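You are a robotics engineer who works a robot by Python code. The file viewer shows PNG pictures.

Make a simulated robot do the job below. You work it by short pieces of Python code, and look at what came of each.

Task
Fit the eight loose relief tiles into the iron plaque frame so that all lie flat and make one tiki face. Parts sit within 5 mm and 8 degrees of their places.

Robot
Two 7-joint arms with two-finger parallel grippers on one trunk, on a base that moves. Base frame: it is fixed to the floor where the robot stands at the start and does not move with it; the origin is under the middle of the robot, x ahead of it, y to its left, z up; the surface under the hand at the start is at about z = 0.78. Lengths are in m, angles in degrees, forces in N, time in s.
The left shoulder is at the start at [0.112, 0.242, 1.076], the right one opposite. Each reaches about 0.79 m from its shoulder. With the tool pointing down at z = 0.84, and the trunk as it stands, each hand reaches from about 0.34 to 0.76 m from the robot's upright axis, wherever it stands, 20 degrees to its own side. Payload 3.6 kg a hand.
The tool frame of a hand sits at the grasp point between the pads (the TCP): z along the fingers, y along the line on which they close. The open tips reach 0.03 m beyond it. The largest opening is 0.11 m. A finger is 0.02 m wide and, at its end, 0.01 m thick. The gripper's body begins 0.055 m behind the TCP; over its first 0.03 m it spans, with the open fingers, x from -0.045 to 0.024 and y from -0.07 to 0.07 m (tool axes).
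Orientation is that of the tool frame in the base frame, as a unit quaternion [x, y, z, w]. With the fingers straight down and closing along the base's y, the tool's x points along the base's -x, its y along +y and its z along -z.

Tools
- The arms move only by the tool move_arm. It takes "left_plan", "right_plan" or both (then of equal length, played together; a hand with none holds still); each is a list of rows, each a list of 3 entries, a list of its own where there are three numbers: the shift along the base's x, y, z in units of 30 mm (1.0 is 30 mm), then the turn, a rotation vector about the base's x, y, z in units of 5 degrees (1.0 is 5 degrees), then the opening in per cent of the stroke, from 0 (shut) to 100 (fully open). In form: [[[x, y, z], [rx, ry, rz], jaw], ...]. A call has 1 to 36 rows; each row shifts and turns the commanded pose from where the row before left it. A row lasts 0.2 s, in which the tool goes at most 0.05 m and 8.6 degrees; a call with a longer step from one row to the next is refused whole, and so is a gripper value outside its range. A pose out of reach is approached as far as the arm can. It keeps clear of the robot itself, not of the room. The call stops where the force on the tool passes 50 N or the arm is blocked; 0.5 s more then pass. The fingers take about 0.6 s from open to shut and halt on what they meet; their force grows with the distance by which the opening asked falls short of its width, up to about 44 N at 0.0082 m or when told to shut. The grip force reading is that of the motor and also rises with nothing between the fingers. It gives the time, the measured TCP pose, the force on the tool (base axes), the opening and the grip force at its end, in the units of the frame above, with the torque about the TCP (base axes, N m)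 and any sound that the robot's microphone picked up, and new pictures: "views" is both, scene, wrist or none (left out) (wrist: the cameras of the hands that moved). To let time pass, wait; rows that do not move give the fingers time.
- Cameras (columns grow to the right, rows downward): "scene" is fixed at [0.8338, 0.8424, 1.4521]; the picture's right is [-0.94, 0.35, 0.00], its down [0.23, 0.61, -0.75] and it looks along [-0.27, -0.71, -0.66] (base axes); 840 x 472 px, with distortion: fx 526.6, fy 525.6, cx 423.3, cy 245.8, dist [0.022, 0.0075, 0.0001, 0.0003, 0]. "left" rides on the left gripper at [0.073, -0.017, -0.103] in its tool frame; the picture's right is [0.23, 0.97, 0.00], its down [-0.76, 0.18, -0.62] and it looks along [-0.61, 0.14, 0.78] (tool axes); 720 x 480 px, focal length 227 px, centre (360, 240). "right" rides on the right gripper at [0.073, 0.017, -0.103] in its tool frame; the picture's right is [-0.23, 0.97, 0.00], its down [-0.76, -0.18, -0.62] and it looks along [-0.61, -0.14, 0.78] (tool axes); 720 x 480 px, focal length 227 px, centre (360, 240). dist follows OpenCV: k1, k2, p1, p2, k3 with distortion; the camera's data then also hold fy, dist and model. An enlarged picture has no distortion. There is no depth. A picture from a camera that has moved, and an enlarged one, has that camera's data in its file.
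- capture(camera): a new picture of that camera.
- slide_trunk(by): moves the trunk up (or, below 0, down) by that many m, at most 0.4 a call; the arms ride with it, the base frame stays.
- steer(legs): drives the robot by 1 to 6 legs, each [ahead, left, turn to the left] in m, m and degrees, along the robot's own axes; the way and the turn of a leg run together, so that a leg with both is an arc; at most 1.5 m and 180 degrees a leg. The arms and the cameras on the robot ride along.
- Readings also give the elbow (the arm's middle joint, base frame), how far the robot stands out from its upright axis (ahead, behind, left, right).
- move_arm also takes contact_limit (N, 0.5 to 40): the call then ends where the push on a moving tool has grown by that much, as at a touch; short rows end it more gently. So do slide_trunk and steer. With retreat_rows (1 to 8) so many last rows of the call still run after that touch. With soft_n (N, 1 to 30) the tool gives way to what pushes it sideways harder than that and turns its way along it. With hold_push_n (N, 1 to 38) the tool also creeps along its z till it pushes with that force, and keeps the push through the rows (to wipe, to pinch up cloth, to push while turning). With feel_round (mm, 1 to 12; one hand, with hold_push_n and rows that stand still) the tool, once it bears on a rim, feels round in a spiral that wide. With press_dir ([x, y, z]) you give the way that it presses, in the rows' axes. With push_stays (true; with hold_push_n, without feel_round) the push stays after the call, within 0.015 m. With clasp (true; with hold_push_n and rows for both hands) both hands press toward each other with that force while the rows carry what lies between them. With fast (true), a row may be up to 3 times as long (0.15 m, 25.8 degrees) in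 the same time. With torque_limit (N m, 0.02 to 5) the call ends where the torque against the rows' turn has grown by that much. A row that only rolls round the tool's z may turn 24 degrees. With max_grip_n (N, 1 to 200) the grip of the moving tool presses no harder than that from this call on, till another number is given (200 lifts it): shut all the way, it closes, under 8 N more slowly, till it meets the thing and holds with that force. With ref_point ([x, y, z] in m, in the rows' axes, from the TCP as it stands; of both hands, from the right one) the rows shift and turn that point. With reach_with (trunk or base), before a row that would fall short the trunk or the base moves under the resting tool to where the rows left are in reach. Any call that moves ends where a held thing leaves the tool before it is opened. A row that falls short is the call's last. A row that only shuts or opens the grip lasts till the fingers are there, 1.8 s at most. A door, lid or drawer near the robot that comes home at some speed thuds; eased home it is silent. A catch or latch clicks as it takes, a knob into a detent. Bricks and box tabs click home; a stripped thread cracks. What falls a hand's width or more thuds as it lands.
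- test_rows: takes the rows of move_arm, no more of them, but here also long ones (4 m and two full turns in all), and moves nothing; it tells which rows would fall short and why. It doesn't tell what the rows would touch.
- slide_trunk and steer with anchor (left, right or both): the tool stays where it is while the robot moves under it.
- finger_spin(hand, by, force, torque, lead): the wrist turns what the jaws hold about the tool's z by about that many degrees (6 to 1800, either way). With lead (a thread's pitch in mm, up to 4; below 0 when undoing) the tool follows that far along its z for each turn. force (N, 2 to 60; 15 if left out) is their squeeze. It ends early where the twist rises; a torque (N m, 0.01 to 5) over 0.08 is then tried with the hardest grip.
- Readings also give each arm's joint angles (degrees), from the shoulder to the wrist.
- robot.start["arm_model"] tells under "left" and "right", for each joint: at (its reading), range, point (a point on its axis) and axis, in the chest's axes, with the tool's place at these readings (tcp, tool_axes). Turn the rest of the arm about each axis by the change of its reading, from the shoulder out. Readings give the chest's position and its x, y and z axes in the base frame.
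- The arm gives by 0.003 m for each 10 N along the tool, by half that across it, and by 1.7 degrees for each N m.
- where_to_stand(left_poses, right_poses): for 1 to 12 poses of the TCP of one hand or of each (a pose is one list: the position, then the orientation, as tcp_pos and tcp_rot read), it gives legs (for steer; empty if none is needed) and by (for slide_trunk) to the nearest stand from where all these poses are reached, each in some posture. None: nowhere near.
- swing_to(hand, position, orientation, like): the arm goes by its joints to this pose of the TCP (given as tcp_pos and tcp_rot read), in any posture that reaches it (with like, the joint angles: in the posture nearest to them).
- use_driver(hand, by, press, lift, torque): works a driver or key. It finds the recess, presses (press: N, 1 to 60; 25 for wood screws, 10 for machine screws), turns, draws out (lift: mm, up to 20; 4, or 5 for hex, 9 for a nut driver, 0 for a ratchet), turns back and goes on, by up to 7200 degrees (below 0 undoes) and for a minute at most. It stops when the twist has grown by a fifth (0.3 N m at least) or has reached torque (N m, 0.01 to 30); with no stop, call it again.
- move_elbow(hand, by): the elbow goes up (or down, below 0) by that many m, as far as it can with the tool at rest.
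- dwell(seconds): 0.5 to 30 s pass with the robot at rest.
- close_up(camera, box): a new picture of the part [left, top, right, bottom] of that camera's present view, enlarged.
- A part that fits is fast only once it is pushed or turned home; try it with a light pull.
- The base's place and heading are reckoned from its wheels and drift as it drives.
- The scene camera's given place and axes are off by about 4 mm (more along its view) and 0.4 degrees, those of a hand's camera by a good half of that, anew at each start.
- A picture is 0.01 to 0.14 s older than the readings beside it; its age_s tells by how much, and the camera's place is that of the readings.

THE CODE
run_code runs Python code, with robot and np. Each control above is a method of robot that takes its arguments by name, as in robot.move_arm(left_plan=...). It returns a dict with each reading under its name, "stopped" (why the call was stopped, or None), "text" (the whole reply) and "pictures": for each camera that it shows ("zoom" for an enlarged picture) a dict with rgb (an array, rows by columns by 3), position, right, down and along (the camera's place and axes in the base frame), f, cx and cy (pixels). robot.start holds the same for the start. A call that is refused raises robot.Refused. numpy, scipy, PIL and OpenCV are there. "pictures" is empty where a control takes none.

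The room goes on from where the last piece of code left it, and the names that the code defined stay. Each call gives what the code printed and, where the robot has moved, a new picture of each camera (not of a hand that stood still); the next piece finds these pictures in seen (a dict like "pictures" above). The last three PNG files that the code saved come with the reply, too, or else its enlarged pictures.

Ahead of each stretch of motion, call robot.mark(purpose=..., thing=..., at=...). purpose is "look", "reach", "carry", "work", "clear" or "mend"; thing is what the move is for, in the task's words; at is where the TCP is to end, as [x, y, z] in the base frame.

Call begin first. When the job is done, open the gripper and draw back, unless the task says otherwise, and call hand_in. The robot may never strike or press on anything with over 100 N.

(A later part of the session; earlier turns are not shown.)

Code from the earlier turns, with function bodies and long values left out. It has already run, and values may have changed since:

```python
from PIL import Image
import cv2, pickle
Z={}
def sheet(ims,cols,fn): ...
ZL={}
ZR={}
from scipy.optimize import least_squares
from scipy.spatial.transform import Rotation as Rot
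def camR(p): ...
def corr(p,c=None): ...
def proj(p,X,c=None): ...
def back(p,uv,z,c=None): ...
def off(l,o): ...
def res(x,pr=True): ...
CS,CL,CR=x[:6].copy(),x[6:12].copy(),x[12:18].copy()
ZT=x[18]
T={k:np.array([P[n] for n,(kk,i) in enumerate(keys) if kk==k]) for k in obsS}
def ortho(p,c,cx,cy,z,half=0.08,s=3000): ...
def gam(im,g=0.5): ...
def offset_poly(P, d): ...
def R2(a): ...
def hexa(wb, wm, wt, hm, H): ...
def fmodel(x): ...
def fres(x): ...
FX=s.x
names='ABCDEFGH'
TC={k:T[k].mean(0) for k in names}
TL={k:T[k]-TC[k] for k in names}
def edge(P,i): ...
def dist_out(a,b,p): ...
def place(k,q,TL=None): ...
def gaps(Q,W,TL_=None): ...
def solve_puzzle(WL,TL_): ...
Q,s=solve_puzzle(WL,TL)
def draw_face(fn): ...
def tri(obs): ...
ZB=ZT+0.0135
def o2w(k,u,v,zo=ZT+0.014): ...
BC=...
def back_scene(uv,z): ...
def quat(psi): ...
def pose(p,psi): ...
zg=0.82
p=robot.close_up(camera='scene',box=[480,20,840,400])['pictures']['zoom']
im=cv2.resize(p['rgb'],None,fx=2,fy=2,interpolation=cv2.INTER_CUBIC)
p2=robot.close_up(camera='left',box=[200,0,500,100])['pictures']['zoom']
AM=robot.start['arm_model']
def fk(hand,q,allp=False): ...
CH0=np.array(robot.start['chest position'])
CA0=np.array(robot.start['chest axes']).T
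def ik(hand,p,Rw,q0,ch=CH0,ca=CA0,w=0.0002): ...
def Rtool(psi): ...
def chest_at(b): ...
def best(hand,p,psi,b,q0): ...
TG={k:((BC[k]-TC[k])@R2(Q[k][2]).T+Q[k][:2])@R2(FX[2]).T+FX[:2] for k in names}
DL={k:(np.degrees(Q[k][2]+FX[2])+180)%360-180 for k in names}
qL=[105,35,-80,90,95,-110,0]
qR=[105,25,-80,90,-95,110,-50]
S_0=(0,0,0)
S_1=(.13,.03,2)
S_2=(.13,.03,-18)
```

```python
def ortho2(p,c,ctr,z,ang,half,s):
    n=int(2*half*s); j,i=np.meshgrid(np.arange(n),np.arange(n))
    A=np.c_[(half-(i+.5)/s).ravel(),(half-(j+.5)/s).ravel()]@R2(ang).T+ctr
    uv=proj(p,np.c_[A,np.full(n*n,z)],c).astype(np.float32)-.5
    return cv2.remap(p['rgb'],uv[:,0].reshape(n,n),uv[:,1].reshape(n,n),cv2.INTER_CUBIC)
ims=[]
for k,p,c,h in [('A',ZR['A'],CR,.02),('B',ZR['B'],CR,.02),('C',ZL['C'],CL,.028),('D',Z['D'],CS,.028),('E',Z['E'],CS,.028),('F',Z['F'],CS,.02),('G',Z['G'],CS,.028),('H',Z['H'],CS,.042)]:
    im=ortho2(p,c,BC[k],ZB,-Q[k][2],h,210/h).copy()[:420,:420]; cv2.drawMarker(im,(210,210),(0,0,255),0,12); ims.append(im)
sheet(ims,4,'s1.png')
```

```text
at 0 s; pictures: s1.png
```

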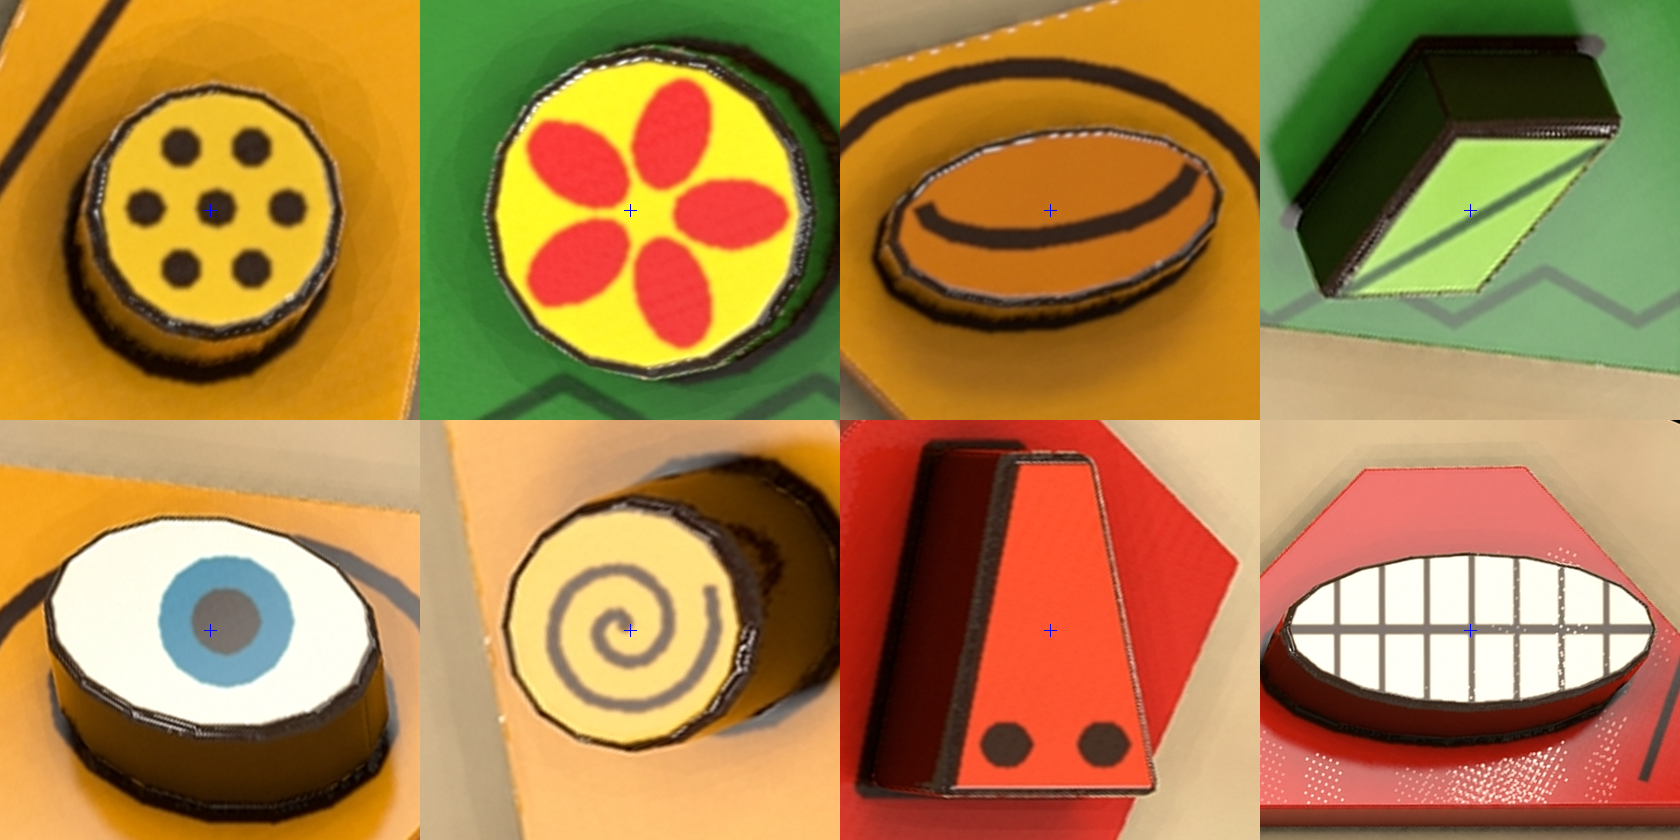

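```python
from scipy.interpolate import CubicSpline, PchipInterpolator
PSI_PLACE={'A':-19.8,'B':-19.8,'C':-66.3,'D':-25.0,'E':-85.7,'F':-177.3,'G':-76.0,'H':-76.0}
WID={'A':.0235,'B':.031,'C':.023,'D':.018,'E':.030,'F':.0235,'G':.046,'H':.031}
ST=dict(robot.start); LOG=[]
def upd(r,show=True):
    global ST
    ST={**ST,**{k:v for k,v in r.items() if k not in('pictures',)}}; LOG.append({k:v for k,v in r.items() if k!='pictures'})
    if show: print(r['text'])
    return r
def cur(hand):
    R=Rot.from_quat(ST[hand+'_tcp_rot']); return np.array(ST[hand+'_tcp_pos'],float),R
def yaw_of(R):
    y=R.as_matrix()[:,1]; return (np.degrees(np.arctan2(y[1],y[0]))-90+180)%360-180
def tilt_of(R):
    return np.degrees((R*Rot.from_quat(quat(yaw_of(R))).inv()).as_rotvec())
def bez(P,n=200):
    P=np.array(P,float); t=np.linspace(0,1,n)[:,None]
    from math import comb
    m=len(P)-1; return sum(comb(m,i)*t**i*(1-t)**(m-i)*P[i] for i in range(m+1))
def ease(n):
    t=np.arange(n+1)/n; a=min(.3,2.5/n) if n>3 else 0
    if a==0: return t
    v=np.minimum(1,np.minimum((t[:-1]+.5/n)/a,(1-t[:-1]-.5/n)/a)); s=np.r_[0,np.cumsum(v)]; return s/s[-1]
def mkrows(path,dpsi,jaw0,jaw1,n=None,vmax=.036,wmax=8.2,rot_win=(0,1),jaw_win=(0,1),tilt=None):
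    # path: dense polyline; returns rows with eased speed
    path=np.array(path,float); L=np.r_[0,np.cumsum(np.linalg.norm(np.diff(path,axis=0),axis=1))]
    for m in ([n] if n else range(1,37)):
        s=ease(m); Pp=np.c_[[np.interp(s*L[-1],L,path[:,i]) for i in range(3)]].T
        w=np.clip((s-rot_win[0])/(rot_win[1]-rot_win[0]),0,1)*dpsi
        if np.linalg.norm(np.diff(Pp,axis=0),axis=1).max()<=vmax and np.abs(np.diff(w)).max()<=wmax: break
    j=jaw0+(jaw1-jaw0)*np.clip((s-jaw_win[0])/(jaw_win[1]-jaw_win[0]),0,1)
    rows=[[((Pp[i+1]-Pp[i])/.03).tolist(),[0,0,float((w[i+1]-w[i])/5)],float(j[i+1])] for i in range(m)]
    if tilt is not None: rows[0][1][0]-=tilt[0]/5; rows[0][1][1]-=tilt[1]/5
    return rows
def jawp(w): return float(np.clip(w/.11*100,0,100))
pr,Rr=cur('right'); psiB=PSI_PLACE['B']-DL['B']; psiC=PSI_PLACE['C']-DL['C']
hovB=np.r_[BC['B'],0.875]
rowsB=mkrows(bez([pr,[hovB[0]+.01,hovB[1]-.02,.98],hovB]),psiB,100,jawp(WID['B']+.025))
print(len(rowsB),psiB,psiC,robot.test_rows(right_plan=rowsB)['text'])
qC,ep,er=ik('left',np.r_[BC['C'],0.885],Rtool(psiC),np.array([95,60,-85,125,105,-105,10.]),w=0.0005); print(qC,ep,er)
q0=np.array(AM['left']['at'])
for t in np.linspace(0,1,9):
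    tcp,Rt,pts=fk('left',q0+(qC-q0)*t,True); print(t,CA0@tcp+CH0,(CA0@Rt)[:,2].round(2),'elbow',(CA0@pts[3]+CH0).round(2))
```

```text
11 -67.68398253844326 -77.8315171052824 every row is in reach
[ 102.2427   68.7949  -86.9315  132.4222  125.6967 -111.0015   21.7999] 2.1995755426567182e-07 6.886409753752527e-05
0.0 [0.3983 0.3465 1.0745] [ 0.  0. -1.] elbow [0.14 0.47 1.29]
0.125 [0.3814 0.3903 1.0533] [ 0.02 -0.05 -1.  ] elbow [0.11 0.5  1.25]
0.25 [0.3688 0.4125 1.0207] [ 0.03 -0.11 -0.99] elbow [0.09 0.53 1.21]
0.375 [0.3643 0.4138 0.9836] [ 0.02 -0.17 -0.99] elbow [0.09 0.54 1.16]
0.5 [0.3678 0.3976 0.9487] [-0.   -0.21 -0.98] elbow [0.1  0.55 1.12]
0.625 [0.3767 0.3695 0.9208] [-0.03 -0.22 -0.97] elbow [0.13 0.55 1.09]
0.75 [0.3874 0.3358 0.9013] [-0.05 -0.19 -0.98] elbow [0.17 0.55 1.06]
0.875 [0.3976 0.3033 0.8899] [-0.04 -0.12 -0.99] elbow [0.21 0.54 1.06]
1.0 [0.4069 0.2776 0.885 ] [ 0.  0. -1.] elbow [0.25 0.52 1.07]
at 0 s; pictures: scene
```

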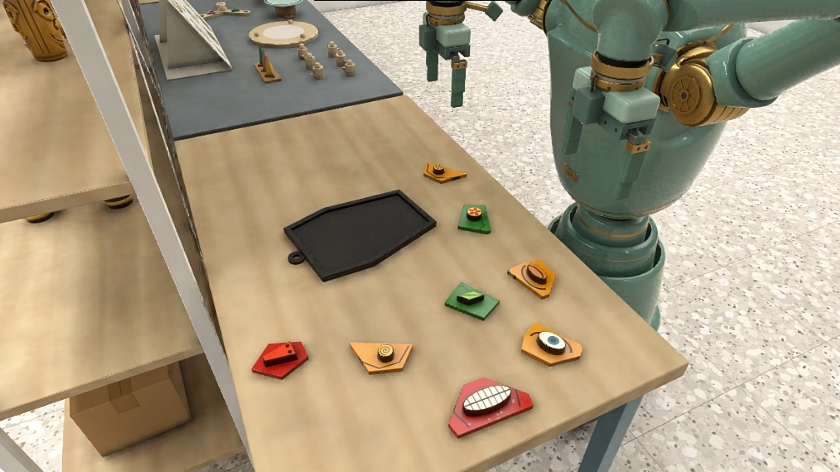

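```python
robot.mark(purpose='reach',thing='green crown tile with the flower',at=[float(BC['B'][0]),float(BC['B'][1]),0.82])
r=upd(robot.move_arm(right_plan=rowsB))
robot.mark(purpose='reach',thing='shut-eye tile',at=[float(BC['C'][0]),float(BC['C'][1]),0.82])
r=upd(robot.swing_to(hand='left',position=[float(BC['C'][0]),float(BC['C'][1]),0.875],orientation=quat(psiC),like=[float(v) for v in qC]))
for h in('left','right'):
    p,R=cur(h); pic=robot.capture(camera=h)['pictures'][h]
    print(h,p,yaw_of(R),tilt_of(R),'cam in tool',R.inv().apply(pic['position']-p),R.inv().apply(pic['along']))
print(hovB)
```

```text
clock: 3.0
left_tcp_pos: [0.3987, 0.3475, 1.0752]
left_tcp_rot: [0.0, 1.0, 0.0, 0.0]
left_ft_force: [-0.7, -1.0, 0.1]
left_wrist_torque: [0.01, -0.03, 0.02]
left_grip_width: 0.1097
left_grip_force: 0.1
left_joint angles: [15.9, 131.5, 13.5, 118.3, 162.8, -97.9, 59.7]
left_elbow: [0.136, 0.4688, 1.2876]
right_tcp_pos: [0.4372, 0.0805, 0.8741]
right_tcp_rot: [0.559, 0.829, 0.0, -0.003]
right_ft_force: [-0.7, -0.8, 0.0]
right_wrist_torque: [-0.03, -0.02, -0.02]
right_grip_width: 0.0562
right_grip_force: 0.1
right_joint angles: [112.8, -1.3, -100.0, 92.7, -111.0, 95.0, -48.2]
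right_elbow: [0.4209, -0.2072, 1.1143]
right joints allow a turn about the tool's z of: [250.0, -120.0]
trunk travel left (down, up): [-0.194, 0.569]
robot x, y, heading: [0.0011, -0.0002, -0.1]
stands out: [0.499, 0.27, 0.549, 0.296]
chest position: [0.094, 0.0007, 1.0797]
chest axes: [[0.966, -0.0001, -0.2586], [0.0, 1.0, -0.0002], [0.2586, 0.0002, 0.966]]
clock: 6.0
left_tcp_pos: [0.4071, 0.2795, 0.8749]
left_tcp_rot: [0.63, 0.777, 0.001, -0.003]
left_ft_force: [-0.9, -0.6, -0.1]
left_wrist_torque: [0.01, 0.0, 0.02]
left_grip_width: 0.1097
left_grip_force: 0.1
left_joint angles: [100.8, 68.8, -86.9, 132.4, 123.9, -110.4, 21.2]
left_elbow: [0.2553, 0.521, 1.0655]
right_tcp_pos: [0.4367, 0.08, 0.8737]
right_tcp_rot: [0.557, 0.83, 0.0, -0.001]
right_ft_force: [0.6, 1.1, 0.2]
right_wrist_torque: [0.01, -0.01, -0.04]
right_grip_width: 0.0562
right_grip_force: 0.1
right_joint angles: [113.2, -1.2, -99.8, 93.1, -110.9, 95.3, -48.0]
right_elbow: [0.4213, -0.2043, 1.1124]
trunk travel left (down, up): [-0.194, 0.569]
robot x, y, heading: [0.0011, -0.0002, -0.1]
stands out: [0.499, 0.27, 0.586, 0.296]
chest position: [0.0938, 0.0009, 1.0784]
chest axes: [[0.9653, -0.0001, -0.2611], [0.0, 1.0, -0.0002], [0.2611, 0.0002, 0.9653]]
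left [0.4071 0.2795 0.8749] -78.07064862782227 [ 0.3054  0.1948 -0.0004] cam in tool [ 0.0712 -0.0181 -0.1026] [-0.6096  0.1411  0.78  ]
right [0.4367 0.08   0.8737] -67.72983315999582 [ 0.0639  0.0952 -0.0001] cam in tool [ 0.0717  0.0172 -0.1042] [-0.6062 -0.1436  0.7823]
[0.4373 0.0783 0.875 ]
at 6 s; pictures: scene, right, left
```

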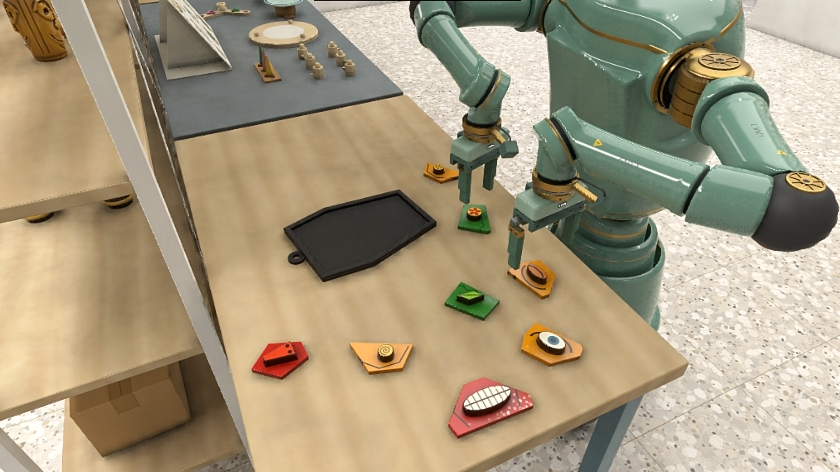

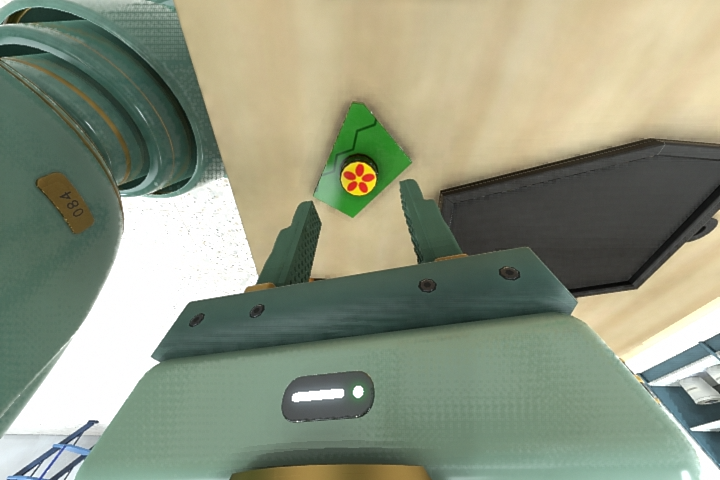

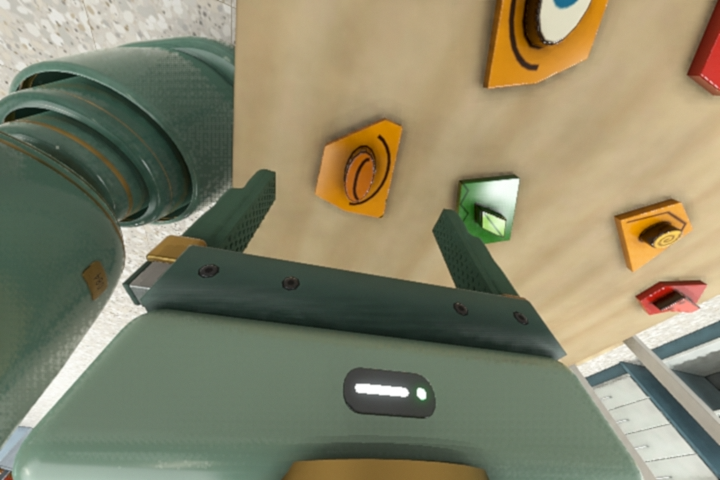

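```python
from scipy.ndimage import map_coordinates, gaussian_filter1d
CAMOFF={'left':np.array([.073,-.017,-.103]),'right':np.array([.073,.017,-.103])}
def _axes(h):
    o=CAMOFF[h]; p=robot.start['pictures'][h]
    # nominal axes in the tool frame
    s=1 if h=='left' else -1
    al=np.array([-.6075,.1422*s,.7815]); al/=np.linalg.norm(al)
    rt=np.array([.2277*s,.9737,0]); rt-=al*(rt@al); rt/=np.linalg.norm(rt)
    return np.array([rt,np.cross(al,rt),al])
CAX={h:_axes(h) for h in('left','right')}
def tool_from(pic,h):
    R,t=corr(pic); Rt=R.T@CAX[h]; return t-Rt@CAMOFF[h],Rot.from_matrix(Rt)
def toolnow(h): return tool_from(robot.capture(camera=h)['pictures'][h],h)
CC={'scene':CS,'left':CL,'right':CR}
def zoom(cam,P3,margin=8,minh=None):
    p=robot.capture(camera=cam)['pictures'][cam]; H,W=p['rgb'].shape[:2]
    uv=proj(p,P3,CC[cam]); lo=uv.min(0)-margin; hi=uv.max(0)+margin; c=(lo+hi)/2
    h=max(hi[1]-lo[1],(hi[0]-lo[0])*H/W,H/6); h=min(h,H); w=h*W/H
    l=float(np.clip(c[0]-w/2,0,W-w)); t=float(np.clip(c[1]-h/2,0,H-h))
    z=robot.close_up(camera=cam,box=[int(round(l)),int(round(t)),int(round(l+w)),int(round(t+h))])['pictures']['zoom']
    z['cam']=cam; z['grip']={hh:ST[hh+'_grip_width'] for hh in('left','right')}; return z
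def box(x,y,z): return np.array([[a,b,c] for a in x for b in y for c in z])
def hand_parts(w):
    L=[box((-.045,.026),(-.072,.072),(-.11,-.053))]
    for s in(1,-1):
        L+=[box((-.0105,.0105),(s*(w/2-.001),s*(w/2+.012)),(-.002,.031)),box((-.0125,.0125),(s*(w/2-.001),s*(w/2+.02)),(-.055,.008))]
    return L
def occl_mask(pic,c,solids,grow=5):
    m=np.zeros(pic['rgb'].shape[:2],np.uint8); R,t=corr(pic,c)
    for S in solids:
        d=(S-t)@R[2]
        if d.max()<0.01: continue
        if d.min()<0.01: S=S+np.maximum(0.01-d,0)[:,None]*R[2]
        uv=np.clip(proj(pic,S,c),-20000,20000); cv2.fillConvexPoly(m,cv2.convexHull(uv.astype(np.int32)),1)
    return cv2.dilate(m,np.ones((2*grow+1,2*grow+1),np.uint8))
def boss_local(k):
    # boss outline in the tile's local (start) axes, about TC
    a=np.radians(PSI_PLACE[k]-DL[k]+90); t=np.linspace(0,2*np.pi,17)[:-1]
    r={'A':(.012,.012),'B':(.016,.016),'C':(.012,.0235),'D':(.011,.022),'E':(.0155,.0235),'F':(.012,.012),'H':(.016,.038)}
    if k=='G': P=np.array([[.024,.008],[.024,-.008],[-.024,-.015],[-.024,.015]])
    else: P=np.c_[r[k][0]*np.cos(t),r[k][1]*np.sin(t)]
    return P@R2(a).T+BC0[k]-TC[k]
BC0={k:v.copy() for k,v in BC.items()}
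TH=0.008
def tile3(k,q,z,L=None):
    P=(TL[k] if L is None else L)@R2(q[2]).T+q[:2]; return np.c_[P,np.full(len(P),z)]
def boss3(k,q,z):
    P=boss_local(k)@R2(q[2]).T+q[:2]; return np.r_[np.c_[P,np.full(len(P),z)],np.c_[P,np.full(len(P),z+.014)]]
def lab(pic):
    if 'lab' not in pic: pic['lab']=cv2.cvtColor(pic['rgb'].astype(np.float32)/255,cv2.COLOR_RGB2Lab)
    return pic['lab']
def find_edge(pic,a,b,mask,R,step=8,thr=2.0,trim=.08,sign=0):
    d=b-a; Ln=np.linalg.norm(d)
    if Ln<14: return np.zeros((0,2))
    d=d/Ln; nrm=np.array([-d[1],d[0]]); n=int(max(2,Ln*(1-2*trim)/step)); n=min(n,60)
    ts=np.linspace(max(trim*Ln,5),Ln-max(trim*Ln,5),n); o=np.arange(-R-3,R+3.01,.5); I=lab(pic); H,W=I.shape[:2]; out=[]
    for t in ts:
        c=a+d*t
        if not(R+6<c[0]<W-R-6 and R+6<c[1]<H-R-6): continue
        if mask is not None and mask[int(c[1]),int(c[0])]: continue
        G=c+o[:,None,None]*nrm+np.arange(-3,3.1,1.5)[None,:,None]*d-.5
        pr=cv2.remap(I,G[...,0].astype(np.float32),G[...,1].astype(np.float32),cv2.INTER_LINEAR).mean(1)
        g=gaussian_filter1d(pr,2.5,axis=0,order=1)*2
        m=np.linalg.norm(g*[.8,1,1],axis=1) if sign==0 else np.maximum(0,sign*g[:,0])
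        sc=m*np.exp(-.5*(o/(R*.9))**2); sc[:6]=0; sc[-6:]=0; i=int(sc.argmax())
        if m[i]<thr or i<=6 or i>=len(o)-7: continue
        den=m[i-1]-2*m[i]+m[i+1]; sub=np.clip(.5*(m[i-1]-m[i+1])/den,-1,1) if den<0 else 0
        out.append(c+(o[i]+.5*sub)*nrm)
    return np.array(out).reshape(-1,2)
def tile_edges(pic,c,P3,mask,R,bottom=True):
    _,t=corr(pic,c); n=len(P3); E=[]
    uv=proj(pic,P3,c); ub=proj(pic,P3-[0,0,TH],c)
    for i in range(n):
        j=(i+1)%n; facing=dist_out(P3[i,:2],P3[j,:2],t[:2])>0
        sep=abs(dist_out(uv[i],uv[j],(ub[i]+ub[j])/2))
        if not facing: E.append((i,0,find_edge(pic,uv[i],uv[j],mask,R)))
        elif sep>7:
            Rr=min(R,sep*.45)
            E.append((i,0,find_edge(pic,uv[i],uv[j],mask,Rr)))
            if bottom: E.append((i,1,find_edge(pic,ub[i],ub[j],mask,Rr)))
    return [e for e in E if len(e[2])]
def edge_res(pic,c,P3,E,th=None):
    uv=[proj(pic,P3,c),proj(pic,P3-[0,0,TH if th is None else th],c)]; r=[]
    for i,b,pts in E:
        a=uv[b][i]; d=uv[b][(i+1)%len(P3)]-a; d=d/np.linalg.norm(d); r.append((pts-a)@np.array([-d[1],d[0]]))
    return np.concatenate(r) if r else np.zeros(0)
def overlay(pic,c,polys,pts=(),g=None,scale=1):
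    im=pic['rgb'].copy() if g is None else gam(pic['rgb'],g)
    if scale!=1: im=cv2.resize(im,None,fx=scale,fy=scale,interpolation=cv2.INTER_CUBIC)
    for P,col in polys: cv2.polylines(im,[((proj(pic,P,c)*scale-.5)*16).round().astype(np.int32)],True,col,1,cv2.LINE_AA,4)
    for p in pts: cv2.circle(im,tuple(int(v) for v in ((p*scale-.5)*16).round()),16,(255,0,255),-1,cv2.LINE_AA,4)
    return im
def hand_solids(h,pic=None):
    p,R=tool_from(pic,h) if pic is not None else toolnow(h); w=pic['grip'][h] if pic is not None else ST[h+'_grip_width']
    return [R.apply(S)+p for S in hand_parts(w)]
Q0={k:np.r_[TC[k],0] for k in names}
V1=[]
ims=[]
for h,k in [('right','B'),('left','C'),('left','D'),('left','F'),('left','G'),('left','E')]:
    z=zoom(h,tile3(k,Q0[k],ZT)); V1.append((h,k,z))
    ims.append(overlay(z,CC[h],[(tile3(k,Q0[k],ZT),(0,0,255))]))
sheet(ims,3,'s1.png')
for h in('left','right'):
    p,R=toolnow(h); print(h,p,yaw_of(R),tilt_of(R))
```

```text
left [0.4063 0.2772 0.8747] -78.18993985263721 [ 0.1746  0.1527 -0.0002]
right [0.4371 0.079  0.8748] -67.82001291206258 [ 0.1247  0.1629 -0.0002]
at 6 s; pictures: none, as the robot has not moved
```

View /workdir/runs/start0/s1.png

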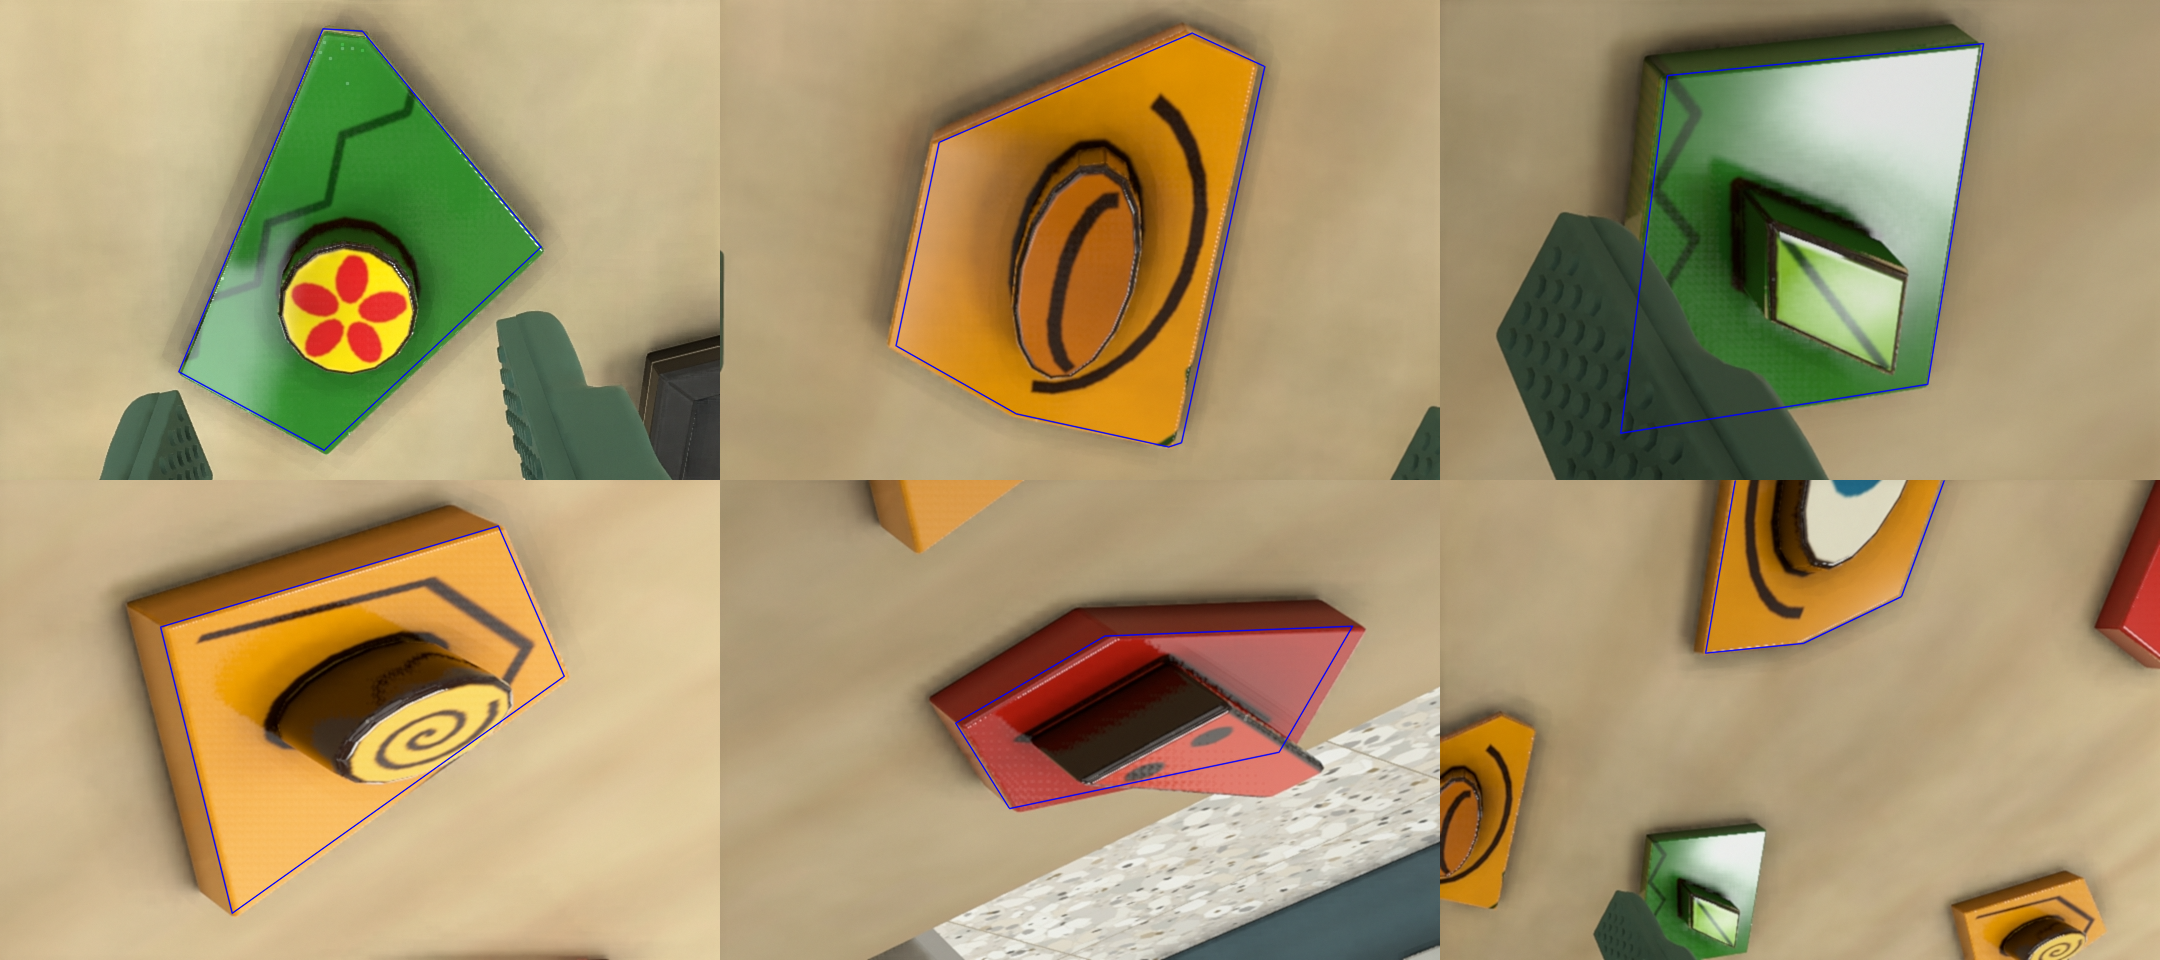

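```python
VIEWS=[]
g0={'left':.1097,'right':.1099}
for k in names: Z[k]['cam']='scene'; VIEWS.append(dict(cam='scene',k=k,pic=Z[k],grp=None))
for k in 'ABCDEH': ZL[k]['grip']=g0; VIEWS.append(dict(cam='left',k=k,pic=ZL[k],grp='L0'))
for k in 'ABDF': ZR[k]['grip']=g0; VIEWS.append(dict(cam='right',k=k,pic=ZR[k],grp='R0'))
for h,k,z in V1[:5]: VIEWS.append(dict(cam=h,k=k,pic=z,grp=h[0].upper()+'1'))
TW={k:T[k].copy() for k in names}; GRP={}
def cview(v,CCx=None,G=None):
    CCx=CCx or CC; G=GRP if G is None else G
    return CCx[v['cam']]+G.get(v['grp'],np.zeros(6))
def detect_all(R):
    for v in VIEWS:
        k=v['k']; c=cview(v); sol=[boss3(k,Q0[k],ZT)]
        if v['cam']!='scene': sol+=hand_solids(v['cam'],v['pic'])
        v['E']=tile_edges(v['pic'],c,np.c_[TW[k],np.full(len(TW[k]),ZT)],occl_mask(v['pic'],c,sol),R)
from scipy.sparse import lil_matrix
def bundle(shape=True):
    global ZT,TH,CS,CL,CR
    gs=sorted({v['grp'] for v in VIEWS if v['grp']}); ng=len(gs)
    x0=np.r_[CC['scene'],CC['left'],CC['right'],ZT,TH,np.concatenate([GRP.get(g,np.zeros(6)) for g in gs]),np.concatenate([TW[k].ravel() for k in names])]
    def un(x):
        C={'scene':x[:6],'left':x[6:12],'right':x[12:18]}; G={g:x[20+6*i:26+6*i] for i,g in enumerate(gs)}; o=20+6*ng; W={}
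        for k in names: n=2*len(TW[k]); W[k]=x[o:o+n].reshape(-1,2); o+=n
        return C,G,W
    def f(x,parts=False):
        C,G,W=un(x); r=[]
        for v in VIEWS:
            e=edge_res(v['pic'],cview(v,C,G),np.c_[W[v['k']],np.full(len(W[v['k']]),x[18])],v['E'],x[19]); r.append(e)
        if parts: return r
        e=np.concatenate(r); e=np.sign(e)*np.sqrt(2*np.log1p(e**2/2))/2.0
        pr=[C['scene']/np.r_[.003,.003,.005,[np.radians(.3)]*3]]+[C[h]/np.r_[.0018,.0018,.003,[np.radians(.18)]*3] for h in('left','right')]+[G[g]/np.r_[[.0004]*3,[np.radians(.08)]*3] for g in gs]
        pr+=[((W[k]-W[k].mean(0))-(T[k]-T[k].mean(0))).ravel()/.001 for k in names]
        return np.r_[e,np.concatenate(pr)]
    s=least_squares(f,x0,x_scale=.001,max_nfev=12); C,G,W=un(s.x)
    CC.update({k:v.copy() for k,v in C.items()}); GRP.update(G); TW.update(W); ZT=s.x[18]; TH=s.x[19]; CS,CL,CR=CC['scene'],CC['left'],CC['right']
    print('ZT',ZT,'TH',TH,'sd',np.sqrt(np.linalg.inv(s.jac.T@s.jac)[18,18]))
    for k,c in {**C,**G}.items(): print(k,(c[:3]*1000).round(2),np.degrees(c[3:]).round(3))
    print([(v['cam'][0]+v['k'],len(e),round(float(np.median(np.abs(e))),2)) for v,e in zip(VIEWS,f(s.x,True))])
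detect_all(10); bundle(); detect_all(5); bundle()
ims=[]
for v in [VIEWS[i] for i in (2,6,18,19)]:
    k=v['k']; ims.append(overlay(v['pic'],cview(v),[(np.c_[TW[k],np.full(len(TW[k]),ZT)],(0,0,255))],np.concatenate([e[2] for e in v['E']])))
sheet(ims,2,'s1.png')
```

```text
ZT 0.7881566259133828 TH 0.008262856360355442 sd 0.0015956376734586756
scene [-1.45  5.24  2.72] [-0.421  0.066  0.048]
left [-0.44  0.16 -3.28] [-0.154  0.055  0.135]
right [-0.33  0.33 -1.6 ] [-0.034 -0.018 -0.195]
L0 [-0.14 -0.12 -0.07] [-0.026 -0.009  0.022]
L1 [0.12 0.13 0.02] [-0.005  0.02   0.005]
R0 [ 0.17  0.09 -0.02] [ 0.003 -0.031 -0.046]
R1 [-0.18 -0.08 -0.01] [-0.01   0.027  0.008]
[('sA', 77, 0.34), ('sB', 83, 0.23), ('sC', 95, 0.39), ('sD', 115, 0.65), ('sE', 131, 0.37), ('sF', 152, 0.37), ('sG', 118, 0.28), ('sH', 189, 0.46), ('lA', 157, 0.22), ('lB', 159, 0.22), ('lC', 51, 0.17), ('lD', 68, 0.12), ('lE', 96, 0.2), ('lH', 80, 0.39), ('rA', 73, 0.19), ('rB', 94, 0.2), ('rD', 145, 0.23), ('rF', 56, 0.63), ('rB', 46, 0.07), ('lC', 145, 0.36), ('lD', 129, 0.77), ('lF', 173, 0.65), ('lG', 102, 0.34)]
ZT 0.7881090053249045 TH 0.0082828620516636 sd 0.0015942044156328997
scene [-1.53  5.16  2.53] [-0.412  0.063  0.051]
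left [-0.49  0.18 -3.26] [-0.164  0.044  0.139]
right [-0.27  0.25 -1.62] [-0.022 -0.017 -0.186]
L0 [-0.15 -0.12 -0.08] [-0.022 -0.008  0.015]
L1 [0.13 0.13 0.02] [-0.011  0.017  0.013]
R0 [ 0.18  0.09 -0.02] [ 0.005 -0.03  -0.049]
R1 [-0.19 -0.08 -0.01] [-0.009  0.027  0.012]
[('sA', 78, 0.31), ('sB', 83, 0.18), ('sC', 95, 0.43), ('sD', 117, 0.62), ('sE', 130, 0.37), ('sF', 153, 0.48), ('sG', 121, 0.27), ('sH', 191, 0.41), ('lA', 156, 0.18), ('lB', 160, 0.22), ('lC', 51, 0.16), ('lD', 69, 0.13), ('lE', 96, 0.21), ('lH', 81, 0.39), ('rA', 73, 0.19), ('rB', 95, 0.17), ('rD', 146, 0.22), ('rF', 58, 0.64), ('rB', 45, 0.08), ('lC', 148, 0.24), ('lD', 129, 0.69), ('lF', 176, 0.56), ('lG', 126, 0.56)]
at 6 s; pictures: s1.png
```

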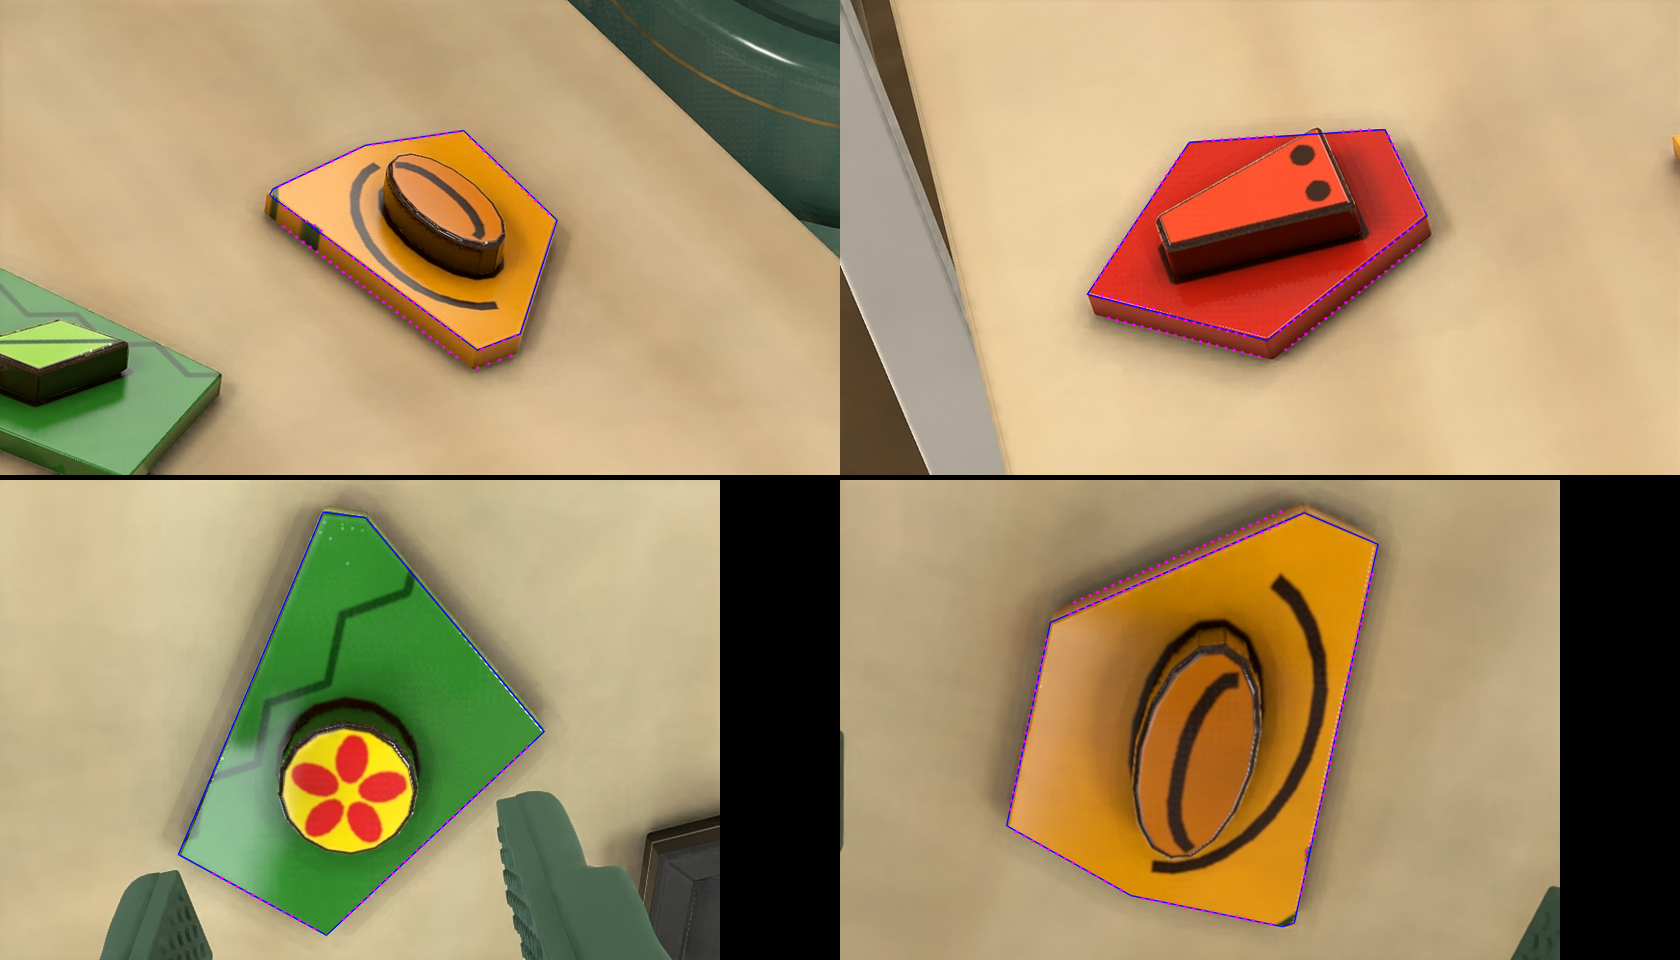

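```python
ims=[];FT={}
for h in('left','right'):
    p,R=toolnow(h); w=ST[h+'_grip_width']
    for s in(1,-1):
        B_=R.apply(box((-.01,.01),(s*w/2,s*(w/2+.01)),(.03,)))+p
        for cam in('scene',h):
            z=zoom(cam,B_); FT[h,s,cam]=z; im=overlay(z,CC[cam],[(B_[[0,1,3,2]],(255,0,0))],g=.7)
            u=proj(z,B_,CC[cam]).mean(0); l=int(np.clip(u[0]-140,0,im.shape[1]-280)); t=int(np.clip(u[1]-140,0,im.shape[0]-280))
            ims.append(cv2.resize(im[t:t+280,l:l+280],None,fx=1.5,fy=1.5,interpolation=cv2.INTER_CUBIC))
sheet(ims,4,'s1.png')
```

```text
at 6 s; pictures: s1.png
```

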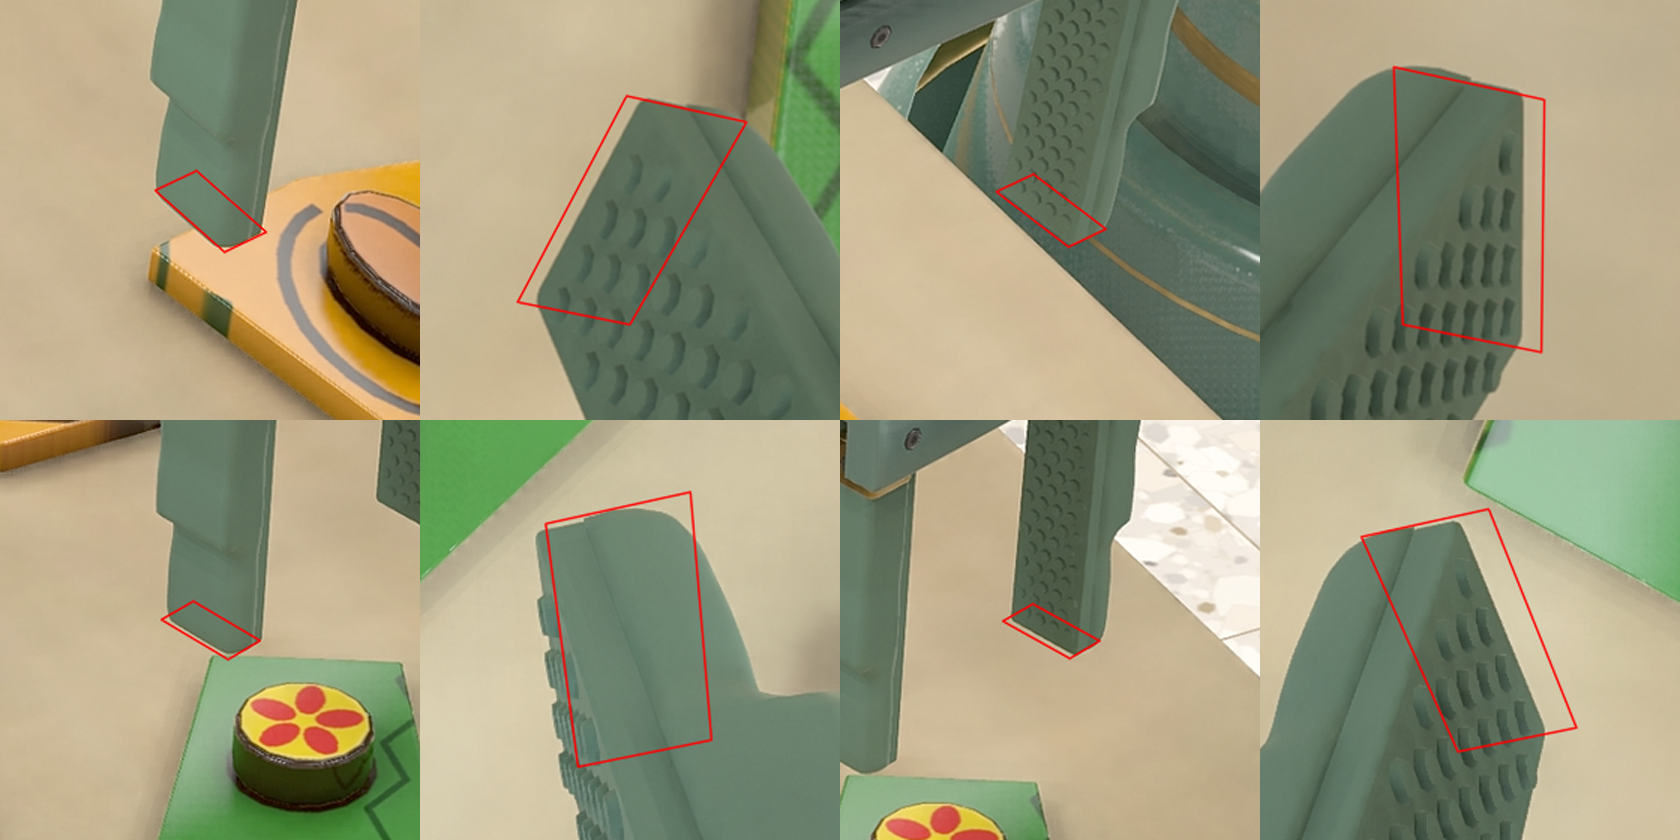

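```python
TCold={k:TC[k].copy() for k in names}
for k in names:
    TC[k]=TW[k].mean(0); TL[k]=TW[k]-TC[k]; BC0[k]=BC0[k]+TC[k]-TCold[k]; Q0[k]=np.r_[TC[k],0]
ZTAB=ZT-0.0081; ZB=ZT+0.0135
s=least_squares(fres,FX,x_scale=.001); FX=s.x; print(FX[:2],np.degrees(FX[2]),FX[3:]*1000,np.sqrt(np.mean(s.fun**2)))
WL=hexa(*FX[3:8]); Q,s=solve_puzzle(WL,TL); print(s.x[-2:]*1000,np.sqrt(np.mean(s.fun**2)))
g,gw=gaps(Q,WL); print((g*1000).round(1).tolist(),(gw*1000).round(1).tolist())
DL={k:(np.degrees(Q[k][2]+FX[2])+180)%360-180 for k in names}; print(DL)
bB=back(VIEWS[18]['pic'],(348.5,310),ZB,cview(VIEWS[18]))[0,:2]; bC=back(VIEWS[19]['pic'],(357,274),ZB,cview(VIEWS[19]))[0,:2]
print(bB,BC0['B'],bC,BC0['C'])
print(tri([(Z['B'],CS,(417,196)),(VIEWS[18]['pic'],cview(VIEWS[18]),(348.5,310))]))
```

```text
[0.6593 0.0336] 14.037008020318583 [ 60.2572  90.6115  76.4043 155.4701 240.8673  10.6155   1.6976   5.194    8.0179   1.5955] 0.8097465042910519
[1.9358 1.1252] 0.1140655780141958
[[1.9, 1.9], [1.9, 2.0], [1.8, 2.0], [1.9, 1.8], [2.1, 2.0], [1.9, 2.1], [1.8, 1.9], [2.2, 1.8], [1.9, 1.8], [2.3, 1.8], [2.0, 2.0], [2.0, 1.8], [1.8, 1.8], [1.9, 2.1]] [[1.0, 1.2], [1.1, 0.9], [1.1, 1.0], [1.2, 1.0], [1.2, 1.1], [1.1, 1.2], [1.2, 1.3], [1.1, 1.1], [1.1, 1.2], [1.1, 1.2], [1.3, 1.1], [0.9, 1.0], [1.2, 1.2]]
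{'A': np.float64(51.2958375059832), 'B': np.float64(47.717804756270624), 'C': np.float64(11.578141948009886), 'D': np.float64(-26.875007589696708), 'E': np.float64(153.89320200644272), 'F': np.float64(-132.200163657702), 'G': np.float64(6.333837961317641), 'H': np.float64(101.77460608566895)}
[0.4357 0.0779] [0.4368 0.0779] [0.4049 0.2781] [0.4056 0.2773]
(array([0.4358, 0.0778, 0.8017]), np.float64(0.7847410608631549))
at 6 s; pictures: none, as the robot has not moved
```

```python
BC['B']=bB;BC['C']=bC;BC0['B']=bB.copy();BC0['C']=bC.copy()
for k in 'ADEFGH': BC[k]=BC0[k].copy()
ZG=0.8203
def wrap(a): return (a+180)%360-180
def descend_rows(h,k,n=5,psi=None,z=None):
    p,R=toolnow(h); tgt=np.r_[BC[k],ZG if z is None else z]; psi=PSI_PLACE[k]-DL[k] if psi is None else psi
    j0=jawp(ST[h+'_grip_width']); j1=jawp(WID[k]+.018)
    rows=mkrows(bez([p,np.r_[tgt[:2],p[2]-.01],tgt]),wrap(psi-yaw_of(R)),j0,j1,n=n,rot_win=(0,.7),jaw_win=(0,.7))
    return rows,tgt
rl,tl=descend_rows('left','C'); rr,tr=descend_rows('right','B')
robot.mark(purpose='reach',thing='shut-eye tile and flower crown tile',at=tl.tolist())
r=upd(robot.move_arm(left_plan=rl+[[[0,0,0],[0,0,0],0]],right_plan=rr+[[[0,0,0],[0,0,0],0]],max_grip_n=22))
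for h,t in(('left',tl),('right',tr)):
    p,R=toolnow(h); print(h,p,t,yaw_of(R),tilt_of(R))
```

```text
clock: 10.8
left_tcp_pos: [0.4056, 0.2785, 0.8197]
left_tcp_rot: [0.627, 0.779, -0.001, -0.002]
left_ft_force: [0.1, 0.2, 0.0]
left_wrist_torque: [0.0, -0.01, 0.01]
left_grip_width: 0.0229
left_grip_force: 20.9
left_joint angles: [91.5, 68.4, -88.4, 131.3, 111.1, -102.7, 17.6]
left_elbow: [0.2514, 0.5212, 1.0389]
right_tcp_pos: [0.4346, 0.078, 0.8194]
right_tcp_rot: [0.556, 0.831, 0.0, -0.001]
right_ft_force: [-0.2, 0.4, 0.6]
right_wrist_torque: [0.01, -0.02, -0.01]
right_grip_width: 0.0311
right_grip_force: 20.3
right_joint angles: [107.5, -1.9, -104.0, 92.7, -114.8, 90.2, -45.1]
right_elbow: [0.4223, -0.2053, 1.0838]
left joints allow a turn about the tool's z of: [190.0, -150.0]
right joints allow a turn about the tool's z of: [240.0, -130.0]
trunk travel left (down, up): [-0.194, 0.569]
robot x, y, heading: [0.0011, -0.0002, -0.1]
stands out: [0.497, 0.27, 0.585, 0.298]
chest position: [0.0941, 0.0009, 1.0784]
chest axes: [[0.9652, -0.0001, -0.2615], [0.0, 1.0, -0.0002], [0.2615, 0.0002, 0.9652]]
left [0.4042 0.2788 0.8196] [0.4049 0.2781 0.8203] -77.7807009682854 [ 0.0705  0.305  -0.0003]
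right [0.4342 0.0784 0.8197] [0.4357 0.0779 0.8203] -67.48115440913065 [ 0.2135 -0.01    0.0002]
at 11 s; pictures: scene, right, left
```

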